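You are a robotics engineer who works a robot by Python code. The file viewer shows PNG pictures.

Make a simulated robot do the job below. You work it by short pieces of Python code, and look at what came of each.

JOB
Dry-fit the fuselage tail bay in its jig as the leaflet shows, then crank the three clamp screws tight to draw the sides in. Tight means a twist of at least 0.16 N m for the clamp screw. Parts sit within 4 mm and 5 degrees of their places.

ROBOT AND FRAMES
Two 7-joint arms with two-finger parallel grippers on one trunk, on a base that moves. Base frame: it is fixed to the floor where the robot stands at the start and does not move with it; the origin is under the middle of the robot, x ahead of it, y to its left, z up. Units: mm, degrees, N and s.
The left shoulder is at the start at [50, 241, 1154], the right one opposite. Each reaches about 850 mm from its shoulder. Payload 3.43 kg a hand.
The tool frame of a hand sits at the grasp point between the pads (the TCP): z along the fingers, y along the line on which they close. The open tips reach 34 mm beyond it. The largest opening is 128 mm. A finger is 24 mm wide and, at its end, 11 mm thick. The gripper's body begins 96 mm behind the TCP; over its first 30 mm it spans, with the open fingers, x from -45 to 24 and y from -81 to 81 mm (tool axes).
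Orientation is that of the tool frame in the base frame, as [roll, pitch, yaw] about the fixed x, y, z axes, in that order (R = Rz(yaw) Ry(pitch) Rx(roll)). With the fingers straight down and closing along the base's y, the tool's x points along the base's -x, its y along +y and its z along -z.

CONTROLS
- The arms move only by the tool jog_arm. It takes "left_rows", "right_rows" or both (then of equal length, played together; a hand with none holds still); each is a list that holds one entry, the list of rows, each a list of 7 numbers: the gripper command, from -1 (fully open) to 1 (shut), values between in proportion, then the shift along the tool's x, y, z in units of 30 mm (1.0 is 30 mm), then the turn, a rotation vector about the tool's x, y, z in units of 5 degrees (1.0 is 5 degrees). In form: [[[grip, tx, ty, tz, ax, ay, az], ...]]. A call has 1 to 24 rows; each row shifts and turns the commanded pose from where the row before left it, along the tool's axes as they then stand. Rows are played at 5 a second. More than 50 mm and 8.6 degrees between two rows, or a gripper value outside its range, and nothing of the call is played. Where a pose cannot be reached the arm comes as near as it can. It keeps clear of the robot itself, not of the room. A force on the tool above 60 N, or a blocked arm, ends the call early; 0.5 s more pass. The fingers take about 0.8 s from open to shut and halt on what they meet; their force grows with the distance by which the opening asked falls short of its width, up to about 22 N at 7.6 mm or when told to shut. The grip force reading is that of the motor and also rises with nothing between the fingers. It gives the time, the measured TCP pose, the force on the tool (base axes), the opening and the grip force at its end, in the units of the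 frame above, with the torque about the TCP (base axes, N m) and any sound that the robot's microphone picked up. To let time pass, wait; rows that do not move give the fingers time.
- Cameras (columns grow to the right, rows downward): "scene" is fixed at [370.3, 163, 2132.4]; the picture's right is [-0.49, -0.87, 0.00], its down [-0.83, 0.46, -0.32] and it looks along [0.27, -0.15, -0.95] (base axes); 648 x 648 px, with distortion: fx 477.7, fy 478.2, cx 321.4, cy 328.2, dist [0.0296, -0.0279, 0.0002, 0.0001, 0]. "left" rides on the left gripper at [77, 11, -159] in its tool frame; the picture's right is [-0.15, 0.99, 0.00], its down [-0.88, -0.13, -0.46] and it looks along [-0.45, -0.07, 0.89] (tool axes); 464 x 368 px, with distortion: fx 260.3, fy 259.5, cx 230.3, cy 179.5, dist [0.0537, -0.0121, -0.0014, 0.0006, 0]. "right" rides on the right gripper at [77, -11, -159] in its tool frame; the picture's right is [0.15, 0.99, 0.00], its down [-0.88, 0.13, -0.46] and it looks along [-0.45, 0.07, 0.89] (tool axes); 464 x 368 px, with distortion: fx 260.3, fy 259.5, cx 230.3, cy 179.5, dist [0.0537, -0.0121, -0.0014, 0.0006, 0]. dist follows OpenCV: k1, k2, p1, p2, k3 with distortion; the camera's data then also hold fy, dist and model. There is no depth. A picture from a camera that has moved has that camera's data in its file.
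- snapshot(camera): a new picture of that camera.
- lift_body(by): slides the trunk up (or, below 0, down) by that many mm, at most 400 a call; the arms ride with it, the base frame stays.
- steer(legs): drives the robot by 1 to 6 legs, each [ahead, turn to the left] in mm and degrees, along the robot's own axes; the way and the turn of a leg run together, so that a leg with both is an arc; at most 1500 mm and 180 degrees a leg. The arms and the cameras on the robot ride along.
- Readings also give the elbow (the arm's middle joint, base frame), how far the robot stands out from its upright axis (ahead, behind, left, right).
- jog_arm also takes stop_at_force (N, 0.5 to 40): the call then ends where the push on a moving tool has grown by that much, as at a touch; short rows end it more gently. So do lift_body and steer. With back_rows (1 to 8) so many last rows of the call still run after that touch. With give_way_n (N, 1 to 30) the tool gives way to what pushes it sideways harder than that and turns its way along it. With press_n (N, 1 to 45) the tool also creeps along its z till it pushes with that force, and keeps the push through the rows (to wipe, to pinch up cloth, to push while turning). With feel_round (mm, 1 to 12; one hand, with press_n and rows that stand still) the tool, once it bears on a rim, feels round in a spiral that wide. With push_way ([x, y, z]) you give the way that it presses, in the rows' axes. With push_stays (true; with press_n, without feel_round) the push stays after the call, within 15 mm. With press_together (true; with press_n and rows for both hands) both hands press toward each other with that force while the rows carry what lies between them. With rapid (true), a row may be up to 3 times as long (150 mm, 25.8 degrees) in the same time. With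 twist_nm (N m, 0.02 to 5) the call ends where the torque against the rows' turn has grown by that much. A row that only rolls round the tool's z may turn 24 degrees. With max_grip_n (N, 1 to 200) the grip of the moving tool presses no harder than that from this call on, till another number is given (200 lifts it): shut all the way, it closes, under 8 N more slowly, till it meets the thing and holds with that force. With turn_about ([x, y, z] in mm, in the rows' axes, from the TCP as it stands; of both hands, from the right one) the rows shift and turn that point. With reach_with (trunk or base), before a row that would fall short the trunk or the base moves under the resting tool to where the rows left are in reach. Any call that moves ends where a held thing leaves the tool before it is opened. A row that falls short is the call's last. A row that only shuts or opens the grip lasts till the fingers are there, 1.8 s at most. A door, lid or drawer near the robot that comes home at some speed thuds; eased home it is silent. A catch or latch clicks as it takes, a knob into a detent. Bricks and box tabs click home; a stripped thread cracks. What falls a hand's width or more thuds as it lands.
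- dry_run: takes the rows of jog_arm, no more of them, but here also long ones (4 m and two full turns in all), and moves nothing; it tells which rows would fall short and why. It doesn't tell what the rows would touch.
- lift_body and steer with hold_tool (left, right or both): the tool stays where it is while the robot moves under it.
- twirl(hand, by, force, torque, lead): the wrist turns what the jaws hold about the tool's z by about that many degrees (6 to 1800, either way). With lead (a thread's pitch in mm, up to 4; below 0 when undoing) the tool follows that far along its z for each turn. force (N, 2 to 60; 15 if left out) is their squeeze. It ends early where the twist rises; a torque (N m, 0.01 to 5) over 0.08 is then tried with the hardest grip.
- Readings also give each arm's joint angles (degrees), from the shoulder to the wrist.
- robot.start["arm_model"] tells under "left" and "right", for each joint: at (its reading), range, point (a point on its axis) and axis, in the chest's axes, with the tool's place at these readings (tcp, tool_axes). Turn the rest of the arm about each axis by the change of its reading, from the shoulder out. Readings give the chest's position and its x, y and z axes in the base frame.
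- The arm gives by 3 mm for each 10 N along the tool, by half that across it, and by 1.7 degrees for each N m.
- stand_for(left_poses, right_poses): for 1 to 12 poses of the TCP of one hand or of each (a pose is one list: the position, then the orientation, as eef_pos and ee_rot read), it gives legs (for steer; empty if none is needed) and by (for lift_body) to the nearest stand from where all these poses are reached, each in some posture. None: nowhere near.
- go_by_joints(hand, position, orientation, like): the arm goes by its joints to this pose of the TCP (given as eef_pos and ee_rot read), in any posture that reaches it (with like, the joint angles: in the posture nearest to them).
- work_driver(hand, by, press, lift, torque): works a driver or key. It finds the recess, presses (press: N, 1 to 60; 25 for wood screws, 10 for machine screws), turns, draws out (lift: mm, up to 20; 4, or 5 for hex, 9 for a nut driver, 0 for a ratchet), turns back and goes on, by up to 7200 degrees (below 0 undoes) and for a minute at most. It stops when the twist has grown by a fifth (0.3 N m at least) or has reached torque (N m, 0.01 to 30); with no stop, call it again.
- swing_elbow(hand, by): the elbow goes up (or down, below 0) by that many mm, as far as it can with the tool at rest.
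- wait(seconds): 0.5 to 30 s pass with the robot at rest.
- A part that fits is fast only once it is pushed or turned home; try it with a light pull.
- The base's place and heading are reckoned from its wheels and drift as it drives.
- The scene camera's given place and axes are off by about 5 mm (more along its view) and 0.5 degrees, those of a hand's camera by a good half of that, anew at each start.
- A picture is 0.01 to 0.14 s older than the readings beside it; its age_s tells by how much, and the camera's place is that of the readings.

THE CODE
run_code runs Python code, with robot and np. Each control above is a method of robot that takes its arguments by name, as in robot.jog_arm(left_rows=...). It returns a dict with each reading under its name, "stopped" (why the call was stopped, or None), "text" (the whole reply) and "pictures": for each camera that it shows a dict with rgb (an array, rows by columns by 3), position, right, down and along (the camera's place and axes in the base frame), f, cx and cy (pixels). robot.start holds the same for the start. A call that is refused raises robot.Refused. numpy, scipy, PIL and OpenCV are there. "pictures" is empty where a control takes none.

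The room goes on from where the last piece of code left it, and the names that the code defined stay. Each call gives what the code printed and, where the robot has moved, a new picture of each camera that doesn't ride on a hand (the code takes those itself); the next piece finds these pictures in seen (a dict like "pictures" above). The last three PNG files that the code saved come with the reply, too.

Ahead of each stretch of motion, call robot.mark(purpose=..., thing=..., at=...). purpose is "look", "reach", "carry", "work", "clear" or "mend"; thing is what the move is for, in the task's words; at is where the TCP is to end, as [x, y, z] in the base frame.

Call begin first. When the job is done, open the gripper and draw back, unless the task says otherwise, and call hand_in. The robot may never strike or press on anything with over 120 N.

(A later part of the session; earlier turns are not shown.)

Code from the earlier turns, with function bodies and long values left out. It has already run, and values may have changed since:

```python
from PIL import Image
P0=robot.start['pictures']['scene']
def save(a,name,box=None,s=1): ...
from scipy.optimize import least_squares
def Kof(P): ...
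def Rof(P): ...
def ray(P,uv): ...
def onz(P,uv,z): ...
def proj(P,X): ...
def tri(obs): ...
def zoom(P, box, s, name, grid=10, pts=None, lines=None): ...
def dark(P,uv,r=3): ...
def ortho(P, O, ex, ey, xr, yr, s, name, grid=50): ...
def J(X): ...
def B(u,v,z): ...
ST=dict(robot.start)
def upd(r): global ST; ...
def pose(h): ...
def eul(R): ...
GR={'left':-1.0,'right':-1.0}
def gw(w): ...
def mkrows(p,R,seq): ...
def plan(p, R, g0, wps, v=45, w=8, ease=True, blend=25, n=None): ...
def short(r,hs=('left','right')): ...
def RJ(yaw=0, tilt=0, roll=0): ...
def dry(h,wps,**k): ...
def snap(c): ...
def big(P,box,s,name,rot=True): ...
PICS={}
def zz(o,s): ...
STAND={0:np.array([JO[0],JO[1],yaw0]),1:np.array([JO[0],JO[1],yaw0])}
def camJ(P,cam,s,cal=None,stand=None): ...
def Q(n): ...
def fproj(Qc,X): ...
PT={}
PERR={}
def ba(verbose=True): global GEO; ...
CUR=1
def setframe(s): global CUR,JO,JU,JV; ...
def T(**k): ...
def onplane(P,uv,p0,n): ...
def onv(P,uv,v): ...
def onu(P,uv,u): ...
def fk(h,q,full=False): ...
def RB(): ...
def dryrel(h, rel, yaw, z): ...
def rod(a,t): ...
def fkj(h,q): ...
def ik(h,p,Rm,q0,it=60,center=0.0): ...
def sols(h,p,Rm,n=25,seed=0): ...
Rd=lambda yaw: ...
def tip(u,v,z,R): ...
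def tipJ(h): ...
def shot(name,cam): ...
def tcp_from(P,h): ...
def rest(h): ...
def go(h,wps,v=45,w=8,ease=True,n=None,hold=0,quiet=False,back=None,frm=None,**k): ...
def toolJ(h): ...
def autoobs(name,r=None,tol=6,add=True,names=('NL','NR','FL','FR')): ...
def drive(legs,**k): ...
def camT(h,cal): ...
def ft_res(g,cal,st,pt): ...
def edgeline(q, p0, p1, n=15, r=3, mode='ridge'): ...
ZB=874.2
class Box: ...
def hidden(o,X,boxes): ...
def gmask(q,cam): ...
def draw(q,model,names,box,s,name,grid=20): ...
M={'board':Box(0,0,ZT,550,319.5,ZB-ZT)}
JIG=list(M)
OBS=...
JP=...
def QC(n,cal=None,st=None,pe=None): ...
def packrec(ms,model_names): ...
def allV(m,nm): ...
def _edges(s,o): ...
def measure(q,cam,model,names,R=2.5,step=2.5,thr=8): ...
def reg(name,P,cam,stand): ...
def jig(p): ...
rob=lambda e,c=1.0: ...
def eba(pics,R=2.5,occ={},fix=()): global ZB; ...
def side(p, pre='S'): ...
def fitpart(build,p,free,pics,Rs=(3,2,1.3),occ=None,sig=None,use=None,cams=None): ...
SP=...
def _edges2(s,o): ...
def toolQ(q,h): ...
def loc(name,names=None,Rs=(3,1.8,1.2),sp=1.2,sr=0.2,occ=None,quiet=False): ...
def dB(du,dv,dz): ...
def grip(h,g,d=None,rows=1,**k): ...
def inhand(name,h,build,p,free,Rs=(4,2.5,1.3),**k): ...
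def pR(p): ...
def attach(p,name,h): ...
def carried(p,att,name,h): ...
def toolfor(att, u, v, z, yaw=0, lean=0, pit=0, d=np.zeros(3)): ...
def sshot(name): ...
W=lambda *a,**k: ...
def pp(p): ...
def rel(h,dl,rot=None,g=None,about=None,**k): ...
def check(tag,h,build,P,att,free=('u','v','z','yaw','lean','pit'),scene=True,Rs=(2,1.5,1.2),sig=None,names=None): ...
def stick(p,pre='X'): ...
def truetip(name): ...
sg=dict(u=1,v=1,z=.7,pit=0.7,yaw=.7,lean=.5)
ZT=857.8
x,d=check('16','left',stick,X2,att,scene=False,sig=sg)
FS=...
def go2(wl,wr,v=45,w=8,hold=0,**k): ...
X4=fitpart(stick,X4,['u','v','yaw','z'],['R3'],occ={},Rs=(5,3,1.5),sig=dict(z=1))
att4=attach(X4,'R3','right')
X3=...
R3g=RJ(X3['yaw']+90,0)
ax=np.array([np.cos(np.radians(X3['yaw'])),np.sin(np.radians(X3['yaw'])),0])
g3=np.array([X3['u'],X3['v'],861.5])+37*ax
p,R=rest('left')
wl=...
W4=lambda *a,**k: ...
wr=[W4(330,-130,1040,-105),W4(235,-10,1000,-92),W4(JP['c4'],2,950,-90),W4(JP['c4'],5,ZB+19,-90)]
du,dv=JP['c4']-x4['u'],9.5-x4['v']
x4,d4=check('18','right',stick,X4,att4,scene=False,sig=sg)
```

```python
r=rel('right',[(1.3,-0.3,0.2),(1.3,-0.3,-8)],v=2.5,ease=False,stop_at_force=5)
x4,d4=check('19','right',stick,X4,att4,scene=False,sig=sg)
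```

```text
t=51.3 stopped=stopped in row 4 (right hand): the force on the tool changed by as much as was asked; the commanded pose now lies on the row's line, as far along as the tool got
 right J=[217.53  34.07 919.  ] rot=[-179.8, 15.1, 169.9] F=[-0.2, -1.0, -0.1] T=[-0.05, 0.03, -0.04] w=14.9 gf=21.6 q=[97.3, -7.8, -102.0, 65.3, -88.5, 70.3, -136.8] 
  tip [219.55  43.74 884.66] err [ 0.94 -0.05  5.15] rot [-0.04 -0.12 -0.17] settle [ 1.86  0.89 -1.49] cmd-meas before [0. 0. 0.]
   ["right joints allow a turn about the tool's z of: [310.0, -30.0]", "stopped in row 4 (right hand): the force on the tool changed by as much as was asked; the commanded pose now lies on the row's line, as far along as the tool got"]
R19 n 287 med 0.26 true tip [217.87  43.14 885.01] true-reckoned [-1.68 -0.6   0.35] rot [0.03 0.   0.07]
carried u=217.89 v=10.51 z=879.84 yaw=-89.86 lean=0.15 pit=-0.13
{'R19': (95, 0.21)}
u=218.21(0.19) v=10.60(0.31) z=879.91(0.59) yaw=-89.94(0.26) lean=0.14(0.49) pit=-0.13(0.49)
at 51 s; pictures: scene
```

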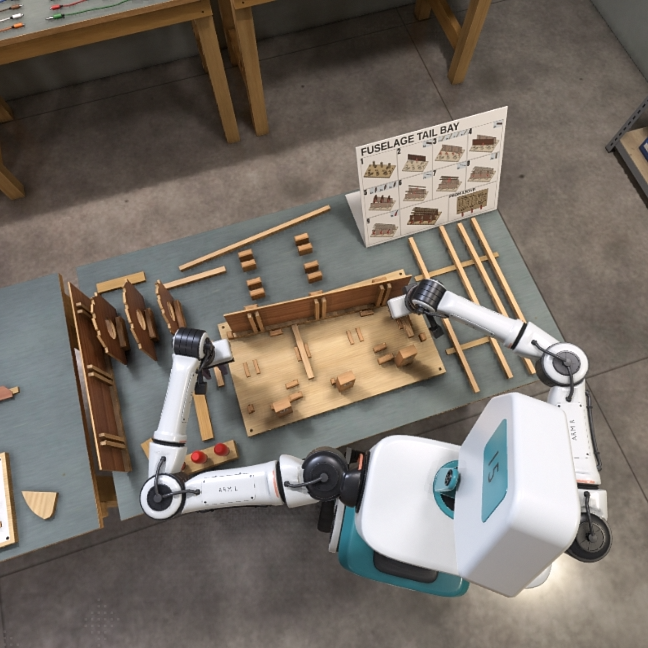

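```python
robot.mark(purpose='clear',thing='shortest cross piece',at=list(tip(330,-150,1100,RJ(-15,10))))
grip('right',gw(26))
shot('R20','right');loc('R20',occ={**M,**stick(x4)})
x4b=fitpart(stick,{**x4,'z':ZB,'pit':0,'lean':0,'h':14},['u','v','yaw','h','L','w'],['R20'],Rs=(3,2,1.5),sig=dict(L=.7,w=.3))
draw(QC('R20'),{**M,**stick(x4b)},list(M)+['X'],(160,0,340,220),5,'a.png');
X3=fitpart(stick,X3,['u','v','yaw','L','h','z'],['S0','R1','L1','L17'],occ={k:M[k] for k in JIG},Rs=(2,1.5))
```

```text
t=52.1 stopped=None
 right J=[217.28  32.7  918.9 ] rot=[-179.8, 15.1, 169.9] F=[0.0, 1.0, -0.4] T=[-0.03, -0.01, 0.02] w=26.2 gf=0.1 q=[97.4, -7.7, -102.0, 65.6, -88.5, 70.3, -136.5] tip [217.35  41.56 886.07]
R20 n 289 med 0.27 true tip [217.23  42.09 885.08] true-reckoned [-0.81 -0.61 -0.18] rot [-0.01 -0.02  0.06]
{'R20': (134, 0.19)}
u=218.35(0.11) v=9.59(0.57) yaw=-90.31(0.16) h=13.74(1.10) L=105.75(0.64) w=15.83(0.17)
{'S0': (54, 0.13), 'R1': (67, 0.12), 'L1': (41, 0.24), 'L17': (125, 0.24)}
u=-307.26(0.09) v=55.73(0.33) yaw=-90.89(0.13) L=130.10(0.61) h=15.05(1.42) z=858.04(1.40)
at 52 s; pictures: scene, a.png
```

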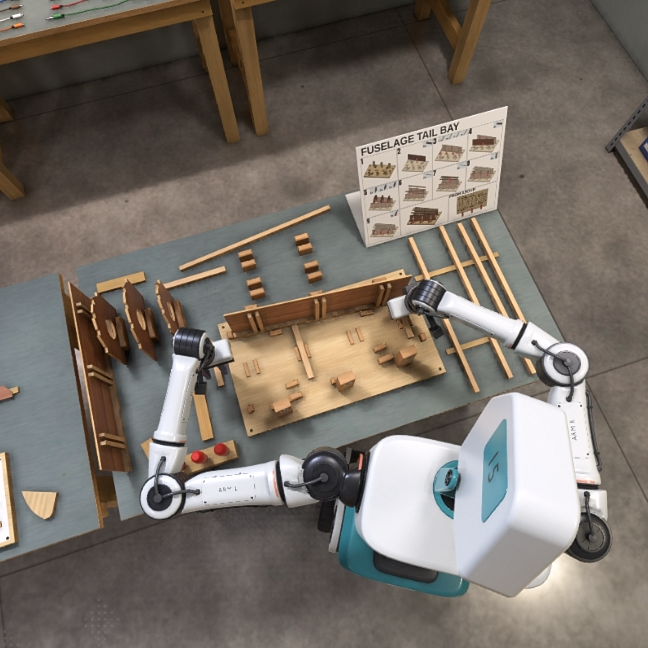

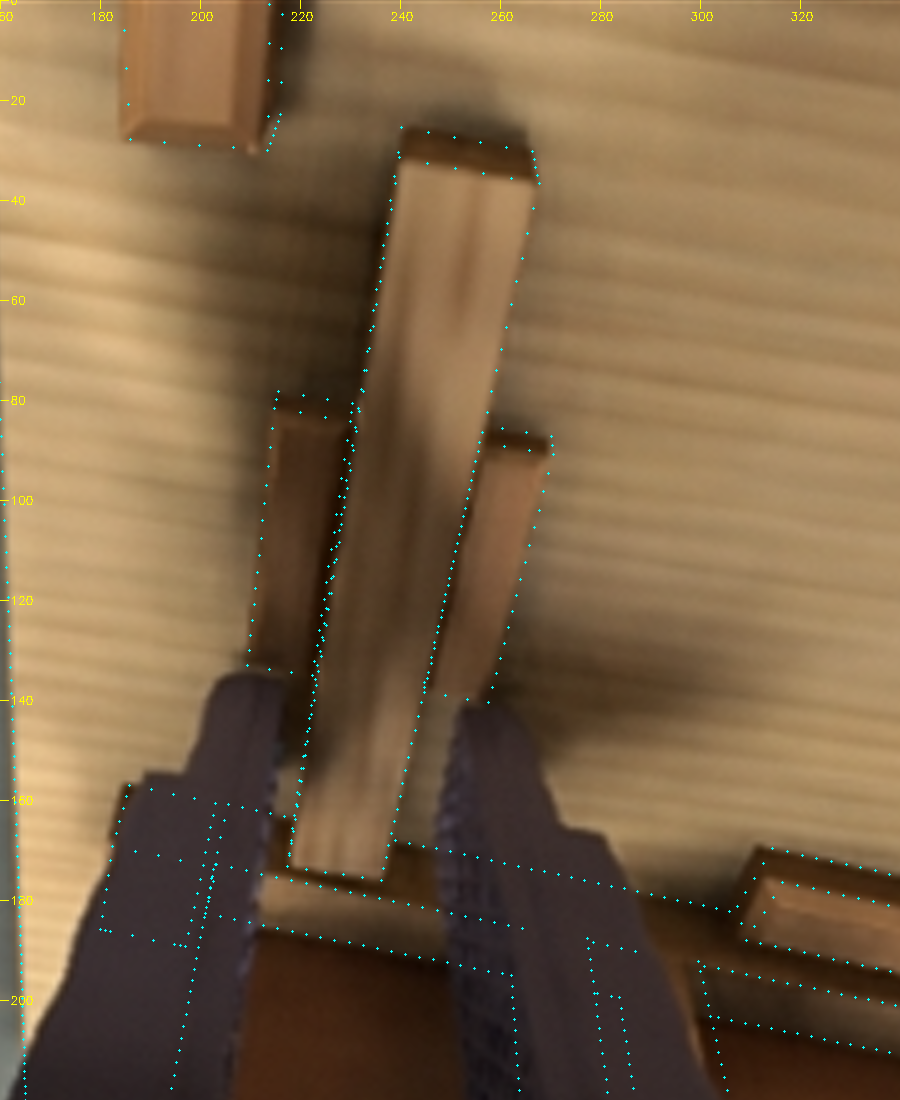

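```python
M['X4']=stick({**x4b,'h':14})['X']
X3.update(h=14,z=858.7)
ax=np.array([np.cos(np.radians(X3['yaw'])),np.sin(np.radians(X3['yaw'])),0]);g3=np.array([X3['u'],X3['v'],862.])+40*ax
pl,Rl=rest('left');pr,Rr=rest('right');dl=g3-truetip('L17')
Rpark=RJ(-30,0)
wl=[(pl+dB(dl[0],dl[1],-12),RJ(X3['yaw']+90)),(pl+dB(*dl),RJ(X3['yaw']+90))]
wr=[(pr+dB(0,-18,70),Rr),(tip(280,-60,1040,RJ(-10,10)),RJ(-10,10)),(tip(440,-290,1080,Rpark),Rpark)]
robot.mark(purpose='reach',thing='130 mm cross piece',at=list(wl[-1][0]))
go2(wl,wr,v=42)
shot('L21','left');loc('L21')
e=g3-truetip('L21');print(e)
```

```text
t=55.6 stopped=None
 left J=[-306.78   15.42  896.8 ] rot=[-179.8, 0.2, 168.7] F=[0.3, -0.1, -0.8] T=[0.0, 0.0, -0.03] w=31.9 gf=0.1 q=[98.6, 115.0, -98.4, 111.3, -93.5, 90.6, -154.1]
 right J=[ 439.02 -292.17 1114.4 ] rot=[-180.0, 0.1, 139.5] F=[-1.0, 0.5, 1.0] T=[0.0, 0.04, -0.02] w=26.2 gf=0.0 q=[123.5, 54.7, -89.9, 115.2, -60.1, 105.7, -115.5]
L21 n 209 med 0.18 true tip [-307.68   14.77  860.85] true-reckoned [-1.1  -0.3  -0.39] rot [0.03 0.05 0.11]
[-0.2   0.96  1.15]
at 56 s; pictures: scene
```

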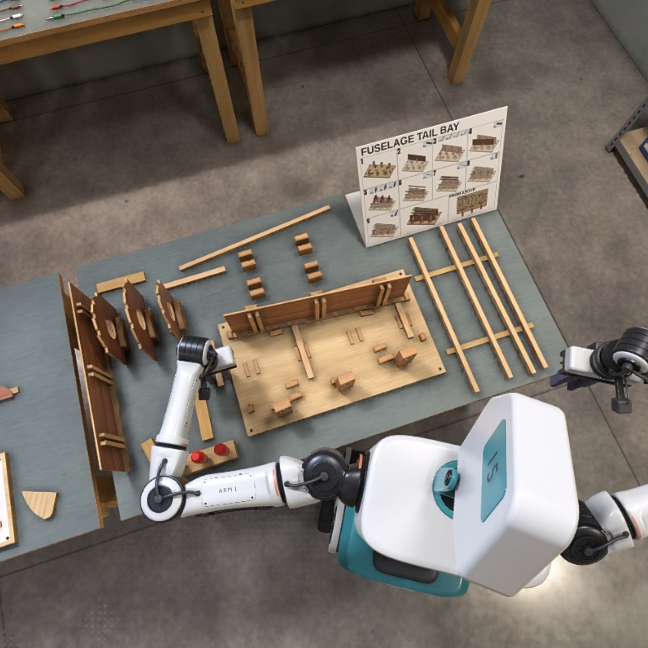

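```python
grip('left',1.0,d=(-0.2,0.5,1.2))
shot('L22','left');d=loc('L22')
X3=fitpart(stick,X3,['u','v','yaw'],['L22'],Rs=(3,1.5),sig=dict(v=1))
att=attach(X3,'L22','left');print(att)
d=np.array([-0.3,0,-0.3])
wps=[W(-306,52,900,-90),W(-285,25,925,-90),W(-220,3,930,-90),W(40,2,930,-90),W(JP['c3'],4,912,-90),W(JP['c3'],6,ZB+17,-90)]
print(dry('left',wps+[W(JP['c3'],10,ZB,-90)],v=40)[:400])
robot.mark(purpose='carry',thing='130 mm cross piece',at=list(W(JP['c3'],10,ZB,-90)[0]))
go('left',wps,v=40,hold=1)
x,d=check('23','left',stick,X3,att,scene=False,sig=sg)
draw(QC('L23'),{**M,**stick(x)},list(M)+['X'],(0,0,464,270),3.2,'a.png');
```

```text
t=56.1 stopped=None
 left J=[-306.63   16.26  898.6 ] rot=[-179.8, 0.2, 168.7] F=[-0.1, 0.6, 0.7] T=[0.0, -0.01, -0.04] w=14.9 gf=21.4 q=[98.6, 114.8, -98.1, 111.2, -93.3, 90.9, -154.0] tip [-306.51   16.38  864.6 ]
L22 n 217 med 0.20 true tip [-307.45   15.71  863.44] true-reckoned [ 0.36  0.14 -1.93] rot [-0.01  0.04  0.09]
{'L22': (55, 0.1)}
u=-306.64(0.13) v=55.59(0.46) yaw=-91.18(0.22)
(array([-39.89,  -0.11,  38.75]), array([[ 1.,  0., -0.],
       [ 0., -1., -0.],
       [-0.,  0., -1.]]))
every row is in reach
t=59.4 stopped=None
 left J=[ 75.36 -30.09 930.8 ] rot=[-179.9, -0.1, 170.0] F=[0.5, -0.4, -0.4] T=[0.01, -0.03, -0.01] w=15.1 gf=21.9 q=[92.5, 53.9, -90.8, 119.5, -88.2, 90.3, -83.6] 
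  tip [ 75.43 -32.17 895.16] err [-0.65  1.71 -2.58] rot [ 0.15 -0.06  0.1 ] settle [ 0.04 -2.1  -1.64] cmd-meas before [233.47  27.18  18.63]
   ["left joints allow a turn about the tool's z of: [80.0, -250.0]"]
L23 n 579 med 0.21 true tip [ 75.55 -30.56 894.15] true-reckoned [ 0.13  1.61 -1.  ] rot [ 0.1  -0.08  0.09]
carried u=75.40 v=9.34 z=889.50 yaw=-89.81 lean=-0.08 pit=0.13
{'L23': (53, 0.18)}
u=75.37(0.19) v=9.17(0.55) z=889.42(0.69) yaw=-89.54(0.27) lean=-0.09(0.49) pit=0.19(0.66)
at 59 s; pictures: scene, a.png
```

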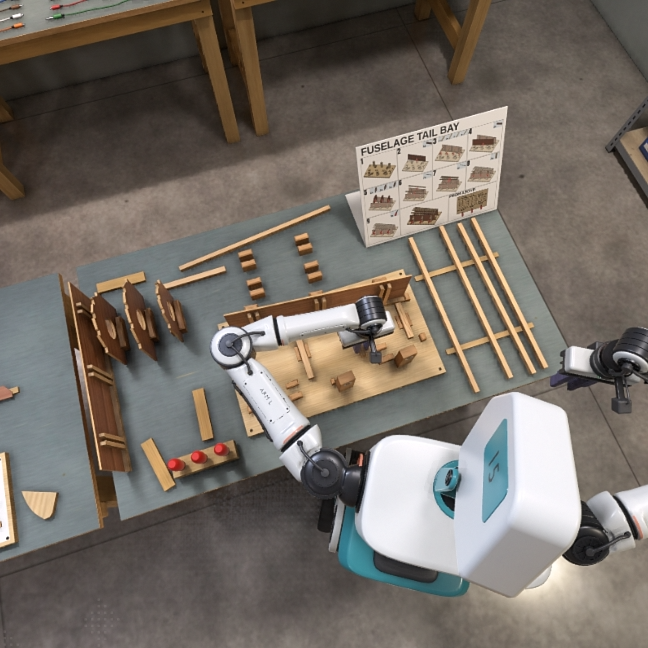

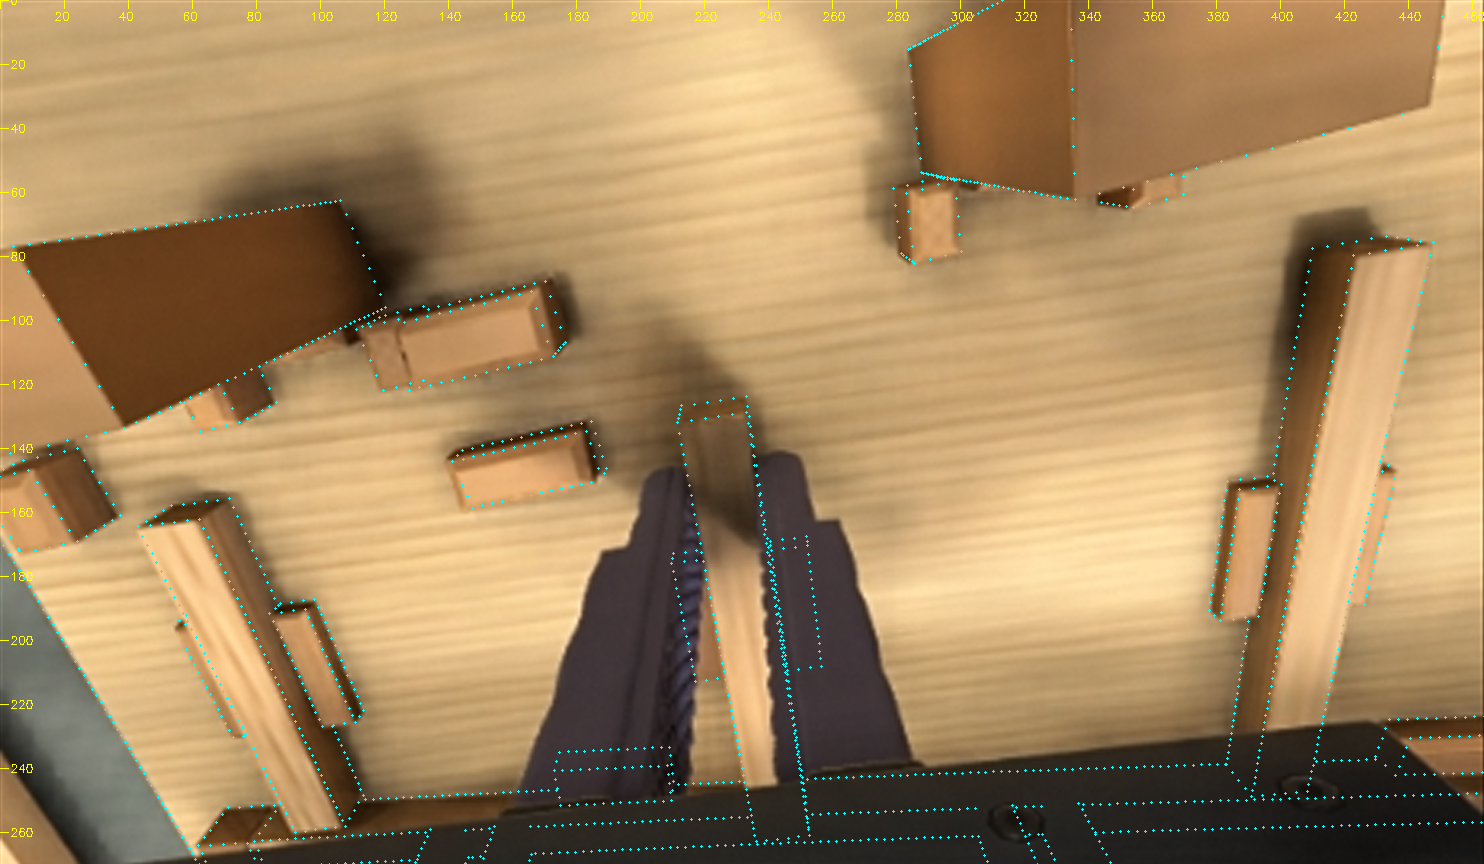

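```python
r=rel('left',[(0.1,0.3,ZB-x['z']-3)],rot=(0,0,-0.25),about=(x['u'],x['v'],x['z']),v=4,ease=False,stop_at_force=5)
x,d=check('24','left',stick,X3,att,scene=False,sig=sg)
```

```text
t=60.8 stopped=stopped in row 5 (left hand): the force on the tool changed by as much as was asked; the commanded pose now lies on the row's line, as far along as the tool got
 left J=[ 75.53 -29.86 921.9 ] rot=[180.0, -0.1, 170.0] F=[-0.8, 1.3, 1.0] T=[0.01, 0.0, 0.01] w=15.1 gf=22.0 q=[91.6, 53.7, -91.1, 119.1, -89.2, 89.7, -83.7] 
  tip [ 76.24 -29.55 887.93] err [0.97 2.28 9.5 ] rot [ 0.1  -0.09  0.31] settle [0.76 0.24 0.03] cmd-meas before [ 0.65 -1.71  2.58]
   ["left joints allow a turn about the tool's z of: [80.0, -250.0]", "stopped in row 5 (left hand): the force on the tool changed by as much as was asked; the commanded pose now lies on the row's line, as far along as the tool got"]
L24 n 567 med 0.20 true tip [ 76.09 -29.79 886.95] true-reckoned [-0.15 -0.24 -0.98] rot [-0.03 -0.13  0.05]
carried u=75.92 v=10.11 z=882.26 yaw=-89.79 lean=-0.14 pit=0.07
{'L24': (55, 0.09)}
u=75.80(0.19) v=9.98(0.45) z=882.21(0.68) yaw=-89.48(0.25) lean=-0.14(0.49) pit=0.13(0.64)
at 61 s; pictures: scene
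```

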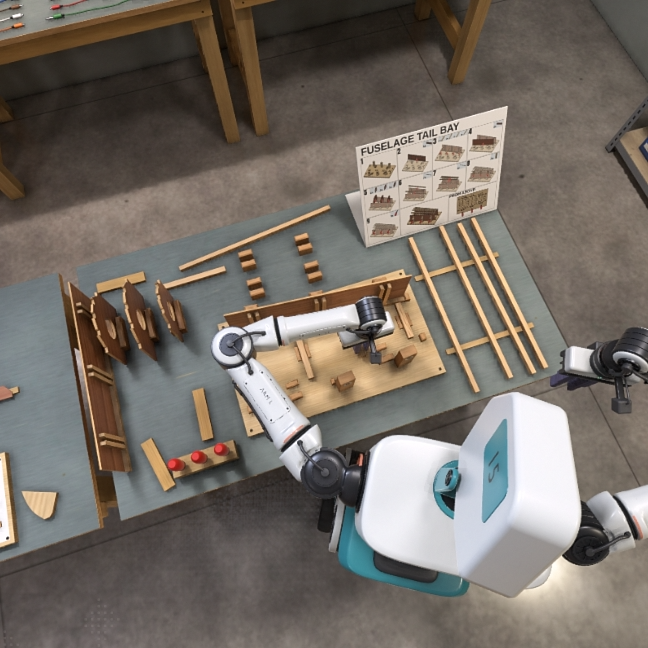

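```python
r=rel('left',[(-1.2,-0.2,0.2),(-1.2,-0.2,-9)],rot=(0,0,-0.3),about=(x['u'],x['v'],x['z']),v=2.5,ease=False,stop_at_force=6)
x,d=check('25','left',stick,X3,att,scene=False,sig=sg)
```

```text
t=62.1 stopped=stopped in row 4 (left hand): the force on the tool changed by as much as was asked; the commanded pose now lies on the row's line, as far along as the tool got
 left J=[ 76.66 -31.07 920.2 ] rot=[179.9, 0.4, 169.6] F=[-0.1, 1.2, 0.5] T=[0.05, 0.02, 0.03] w=15.1 gf=21.6 q=[91.5, 53.8, -91.2, 119.7, -89.8, 89.7, -83.7] 
  tip [ 75.14 -30.98 886.41] err [ 0.2  -1.43  7.48] rot [-0.23 -0.29 -0.16] settle [-1.58 -0.17  0.21] cmd-meas before [0. 0. 0.]
   ["left joints allow a turn about the tool's z of: [80.0, -250.0]", "stopped in row 4 (left hand): the force on the tool changed by as much as was asked; the commanded pose now lies on the row's line, as far along as the tool got"]
L25 n 586 med 0.22 true tip [ 75.44 -29.91 886.04] true-reckoned [ 0.3   1.07 -0.37] rot [0.1  0.01 0.11]
carried u=75.55 v=10.02 z=881.66 yaw=-90.19 lean=-0.13 pit=0.53
{'L25': (55, 0.14)}
u=75.35(0.19) v=9.90(0.46) z=881.61(0.68) yaw=-89.82(0.26) lean=-0.11(0.49) pit=0.58(0.65)
at 62 s; pictures: scene
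```

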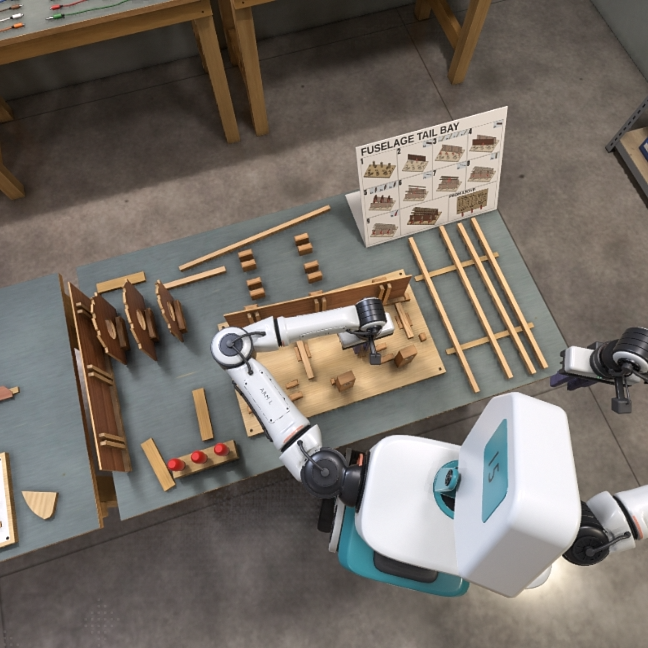

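```python
r=rel('left',[(-1.3,-0.2,0.5),(-1.3,-0.2,-8.5)],v=2.5,ease=False,stop_at_force=6)
x,d=check('26','left',stick,X3,att,scene=False,sig=sg)
draw(QC('L26'),{**M,**stick(x)},list(M)+['X'],(170,100,300,260),6,'a.png');
```

```text
t=63.9 stopped=stopped in row 5 (left hand): the force on the tool changed by as much as was asked; the commanded pose now lies on the row's line, as far along as the tool got
 left J=[ 75.42 -30.39 916.7 ] rot=[179.8, 0.1, 169.5] F=[0.7, 0.8, 0.7] T=[0.0, 0.0, 0.0] w=15.1 gf=22.0 q=[90.8, 53.8, -91.3, 119.4, -90.0, 89.3, -84.1] 
  tip [ 75.65 -31.93 881.01] err [ 1.92 -0.46  3.1 ] rot [ 0.27  0.45 -0.03] settle [ 0.29 -1.51 -1.69] cmd-meas before [0. 0. 0.]
   ["left joints allow a turn about the tool's z of: [80.0, -250.0]", "stopped in row 5 (left hand): the force on the tool changed by as much as was asked; the commanded pose now lies on the row's line, as far along as the tool got"]
L26 n 548 med 0.25 true tip [ 74.92 -30.38 880.94] true-reckoned [-0.73  1.55 -0.06] rot [ 0.12 -0.08  0.11]
carried u=75.04 v=9.51 z=876.25 yaw=-90.22 lean=-0.22 pit=0.06
{'L26': (53, 0.16)}
u=74.91(0.20) v=9.39(0.46) z=876.19(0.68) yaw=-89.84(0.28) lean=-0.20(0.49) pit=0.11(0.64)
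at 64 s; pictures: scene, a.png
```

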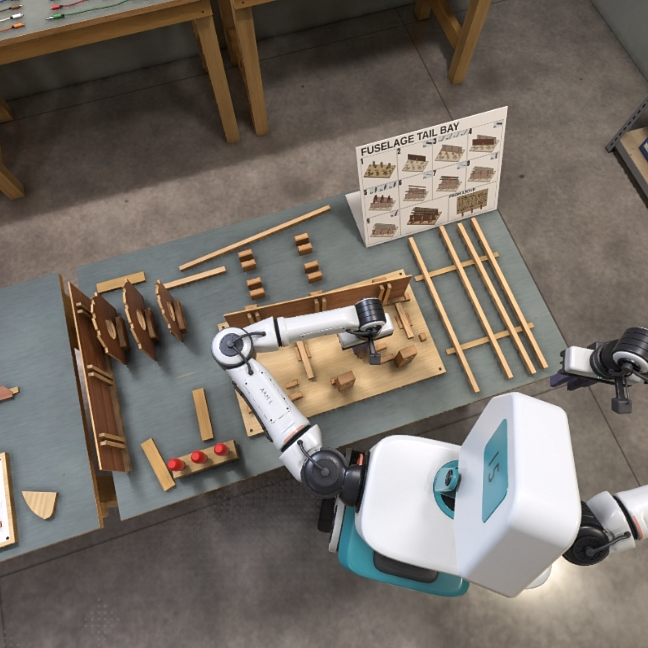

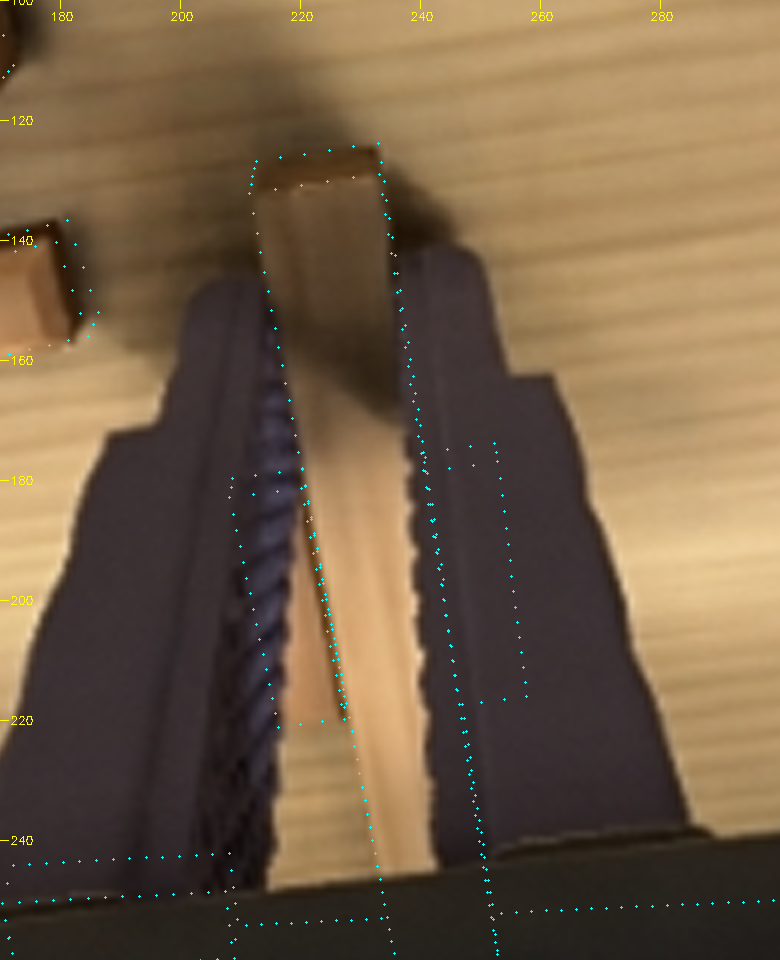

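```python
JP['c3']=74.9;JP['c2']=-74.9;JP['c1']=-218.3;JP['vc']=9.8;ZT=858.2;M.update(jig(JP))
M['X3']=stick({**x,'z':ZB,'pit':0,'lean':0})['X']
NS=dict(SP,u=-590,v=85,z=ZT,yaw=90,lean=0,H=149.3,hl=15,gh=134.6)
qs=QC('S0')
print(onz(qs,(100.5,469),ZT+149.3),onz(qs,(69,282),ZT+149.3),onz(qs,(131,471),ZT))
zoom(P0,(60,255,200,375),10,'a.png',grid=5);
```

```text
[-590.61 -145.58 1007.5 ] [-589.16  332.81 1007.5 ] [-578.92 -148.3   858.2 ]
at 64 s; pictures: a.png
```

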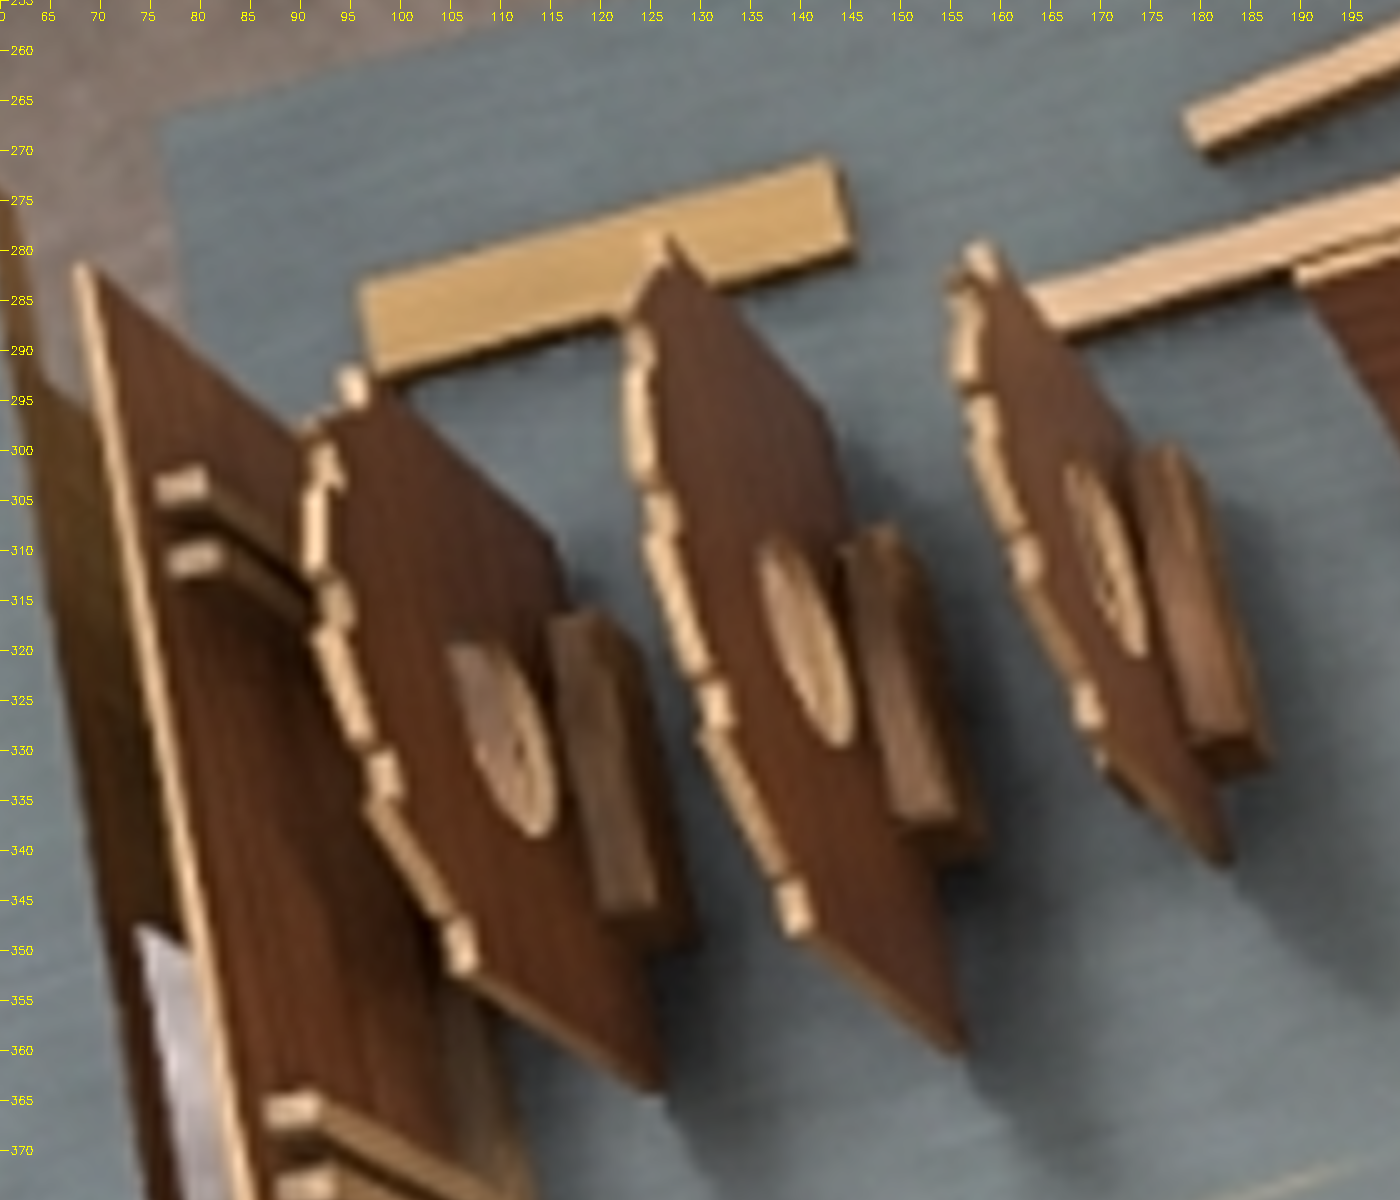

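```python
FP=[onz(qs,uv,ZT) for uv in((126.3,365),(156.8,361),(183.5,342))];print(FP)
ims=[ortho(qs,[p[0],0,0],[0,1,0],[0,0,1],(90,350),(845,1080),1.9,None,grid=20) for p in FP]
Image.fromarray(np.hstack(ims)).save('a.png')
NS=fitpart(side,{**NS,'u':-592,'v':93.5},['u','v','yaw','lean'],['S0'],Rs=(3,2,1.3),occ={'f':Box(-540,230,ZT,8,170,170)}) if False else NS
```

```text
[array([-539.51,  128.73,  858.2 ]), array([-458.87,  114.16,  858.2 ]), array([-377.92,  144.71,  858.2 ])]
at 64 s; pictures: a.png
```

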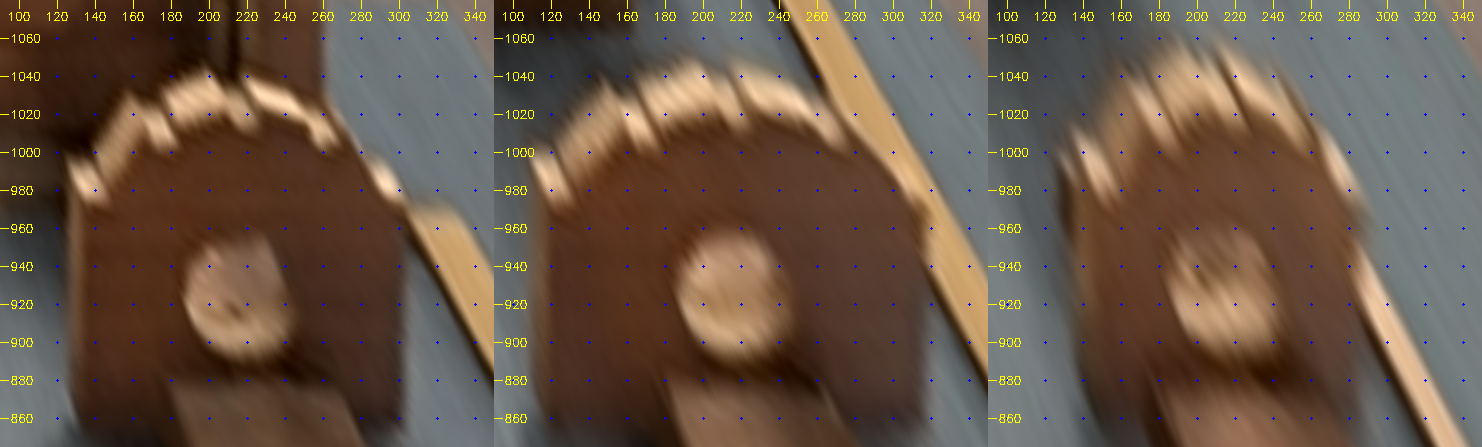

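```python
for uv in((0,562),(103,528),(121,521),(300,460)): print(onz(qs,uv,ZT))
robot.mark(purpose='clear',thing='130 mm cross piece',at=list(tip(40,-10,1090,RJ(0))))
grip('left',gw(30))
p,R=rest('left')
go('left',[(p+dB(0,0,50),R),(tip(30,0,1090,RJ(15)),RJ(15))],v=42)
shot('L27','left');loc('L27')
draw(QC('L27'),M,list(M),(0,0,464,270),3.2,'a.png');
```

```text
[-914.77 -257.17  858.2 ]
[-668.21 -258.69  858.2 ]
[-623.84 -256.7   858.2 ]
[-164.75 -256.24  858.2 ]
t=64.6 stopped=None
 left J=[ 75.45 -30.58 917.  ] rot=[179.8, 0.1, 169.5] F=[0.8, 0.5, -0.8] T=[-0.01, -0.01, 0.02] w=30.0 gf=0.1 q=[90.7, 53.8, -91.3, 119.5, -90.0, 89.3, -84.0] tip [ 75.34 -30.52 883.  ]
t=66.4 stopped=None
 left J=[  31.21   -1.07 1125.  ] rot=[-179.9, 0.0, -175.6] F=[0.4, -1.1, 0.7] T=[0.04, 0.0, 0.01] w=30.0 gf=0.1 q=[120.5, 55.6, -89.5, 105.3, -65.5, 109.4, -80.7] 
  tip [  30.89   -1.64 1090.37] err [ 0.74 -1.65  0.37] rot [-0.26  0.04 -0.26] settle [-0.48 -0.58 -0.63] cmd-meas before [ 0.6  -1.01 -1.01]
   ["left joints allow a turn about the tool's z of: [90.0, -260.0]"]
L27 n 670 med 0.21 true tip [  30.46   -1.08 1089.16] true-reckoned [-0.44  0.56 -1.21] rot [-0.    0.01  0.01]
at 66 s; pictures: scene, a.png
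```

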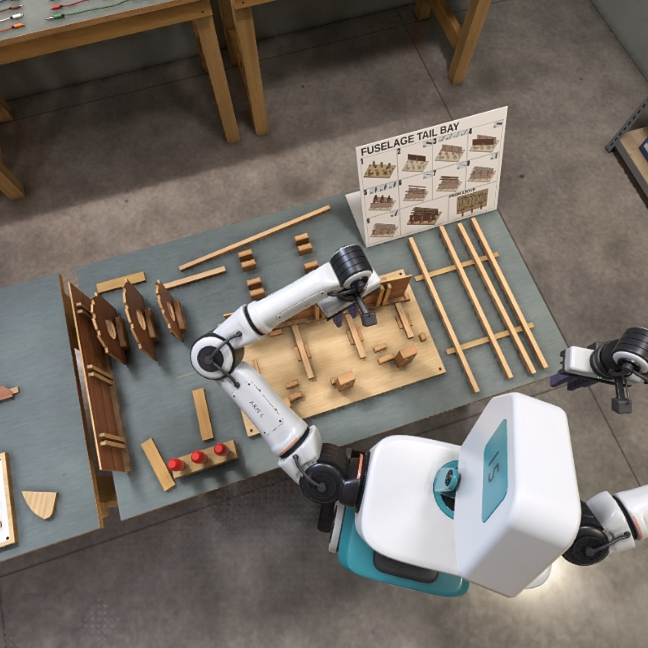

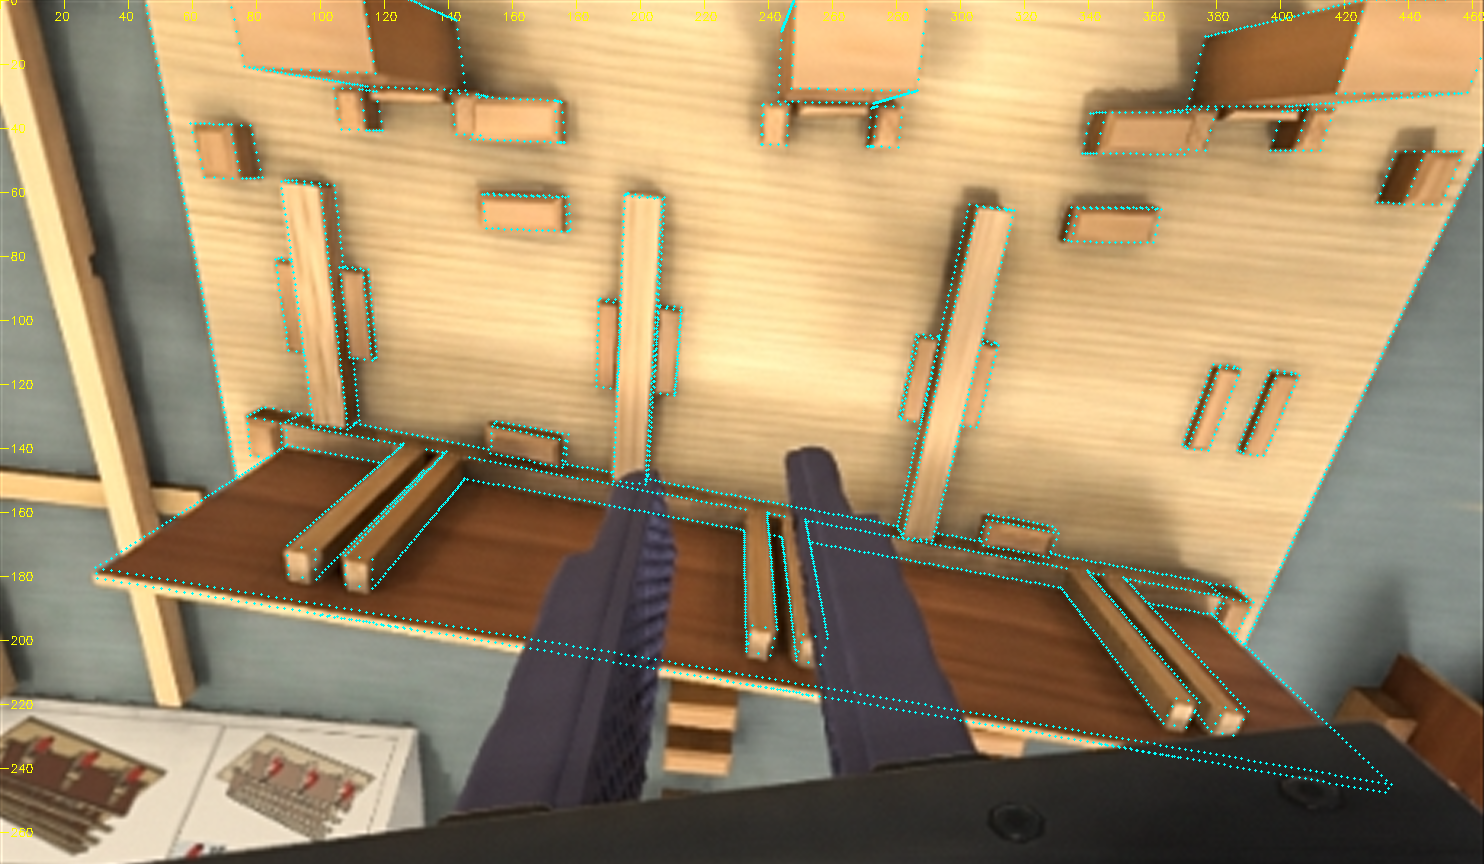

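```python
FS=fitpart(side,FS,['u','v','yaw','lean','H','hl','d','gh'],['S11','L13','L27','R17'],Rs=(2.5,1.5),occ={k:M[k] for k in JIG+['X2','X3','X4']},sig=dict(u=1,v=1,yaw=.5,lean=.7,hl=1,d=1));M.update(side(FS,'F'))
robot.mark(purpose='reach',thing='longest cross piece',at=list(B(-40,-200,1124)))
drive([[-25,-64]])
shot('L28','left');autoobs('L28',tol=14)
save(PICS['L28'][0]['rgb'],'a.png',s=2)
```

```text
{'S11': (273, 0.26), 'L13': (207, 0.54), 'L27': (376, 0.27), 'R17': (79, 0.22)}
u=0.46(0.11) v=98.56(0.22) yaw=-5.02(0.03) lean=-0.13(0.16) H=151.18(0.51) hl=16.62(0.29) d=11.53(0.23) gh=136.81(0.51)
t=69.8 stopped=None
 left J=[ 449.13 -239.69 1123.9 ] rot=[-179.8, 0.0, 122.0] F=[-0.3, -0.5, -0.3] T=[0.01, -0.02, -0.03] w=30.0 gf=0.0 q=[120.4, 55.7, -89.4, 105.6, -65.7, 109.4, -80.6]
 right J=[ 380.81 -736.53 1113.2 ] rot=[179.9, 0.1, 77.2] F=[0.3, -0.1, -0.6] T=[-0.01, -0.02, 0.0] w=26.2 gf=0.0 q=[123.1, 54.9, -90.1, 115.7, -60.5, 105.3, -115.4]
base [  44.1 -491.5   -2.8] [189.6, 16.8, 1153.6]
L28 [('NR', 0.92, array([-3.6,  2.4]))]
at 70 s; pictures: scene, a.png
```

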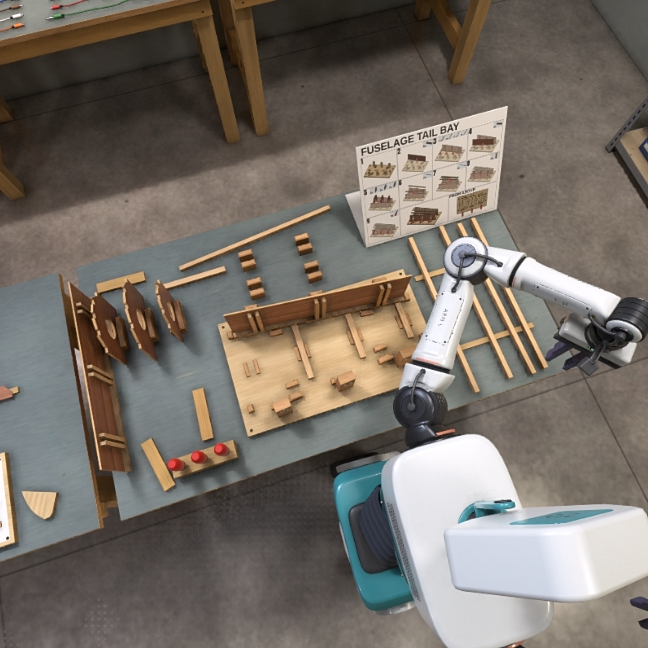

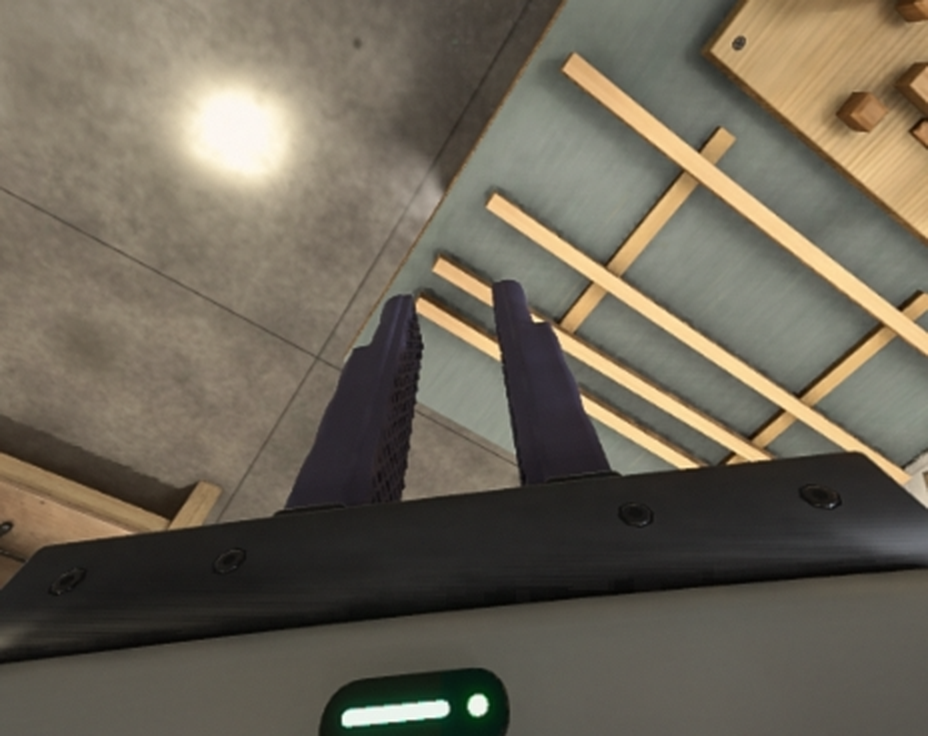

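```python
def restand(pics,names=None,Rs=(6,4,2.5,1.5),occ=None,sy=0.6,sp=10):
    s=CUR;st0=STAND[s].copy();x=np.zeros(3);names=names or JIG
    bx,by=ST['robot x, y, heading'][:2]
    def mk(x):  # shift of the true base in J, turn about the base
        a=np.radians(-x[2]);Rz=np.array([[np.cos(a),-np.sin(a)],[np.sin(a),np.cos(a)]]);o=np.array([bx,by])+Rz@(st0[:2]-[bx,by]);yw=st0[2]-x[2]
        c,s_=np.cos(np.radians(yw)),np.sin(np.radians(yw));o=o-np.array([[c,-s_],[s_,c]])@x[:2];return {**STAND,s:np.r_[o,yw]}
    for R_ in (None,)+tuple(Rs):
        MS=[(n,measure(QC(n,st=mk(x),pe={}),PICS[n][1],occ or M,names,R=R_)) for n in pics] if R_ else []
        def res(x):
            r=[x/np.array([sp,sp,sy])];st=mk(x)
            for n,ms in MS:
                if ms: r.append(rob(((fproj(QC(n,st=st,pe={}),ms['X'])-ms['uv'])*ms['n']).sum(1),0.5)*ms['w']/2)
            for o in OBS:
                if o[0] in pics and o[1] in PT: r.append((fproj(QC(o[0],st=st,pe={}),PT[o[1]])[0]-o[2])/0.4)
            return np.concatenate(r)
        x=least_squares(res,x,max_nfev=10).x
    STAND[s]=mk(x)[s];setframe(s)
    for n in pics: PERR.pop(n,None)
    print('restand',x,'base',np.round(RB(),1))
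restand(['L28']);loc('L28')
draw(QC('L28'),M,list(M),(300,0,464,160),5,'a.png');sshot('S28')
zoom(PICS['S28'][0],(310,390,520,630),5,'b.png');
u0,v0,h0=RB()
for z in (1240,900,800,700,500,300): print(z,[tuple(np.round((onz(QC('S0'),uv,z)-[u0,v0,0])[:2]).astype(int).tolist()) for uv in [(440,436),(400,450),(334,468),(385,453),(340,478),(372,610)]])
```

```text
restand [ 1.75 -1.31 -0.3 ] base [  45.8 -492.8   -3.1]
L28 n 80 med 0.17 true tip [ 450.4  -242.39 1088.22] true-reckoned [-0.08  0.11 -0.2 ] rot [-0.01 -0.   -0.  ]
1240 [(52, 172), (-26, 172), (-149, 179), (-54, 175), (-144, 160), (-160, -49)]
900 [(142, 181), (34, 180), (-136, 190), (-4, 184), (-129, 163), (-152, -126)]
800 [(169, 183), (52, 182), (-132, 193), (11, 187), (-125, 164), (-149, -148)]
700 [(195, 185), (70, 184), (-128, 196), (26, 190), (-120, 165), (-146, -171)]
500 [(248, 190), (105, 189), (-120, 202), (55, 195), (-111, 167), (-141, -216)]
300 [(302, 195), (141, 194), (-112, 209), (84, 201), (-103, 169), (-136, -261)]
at 70 s; pictures: a.png, b.png
```

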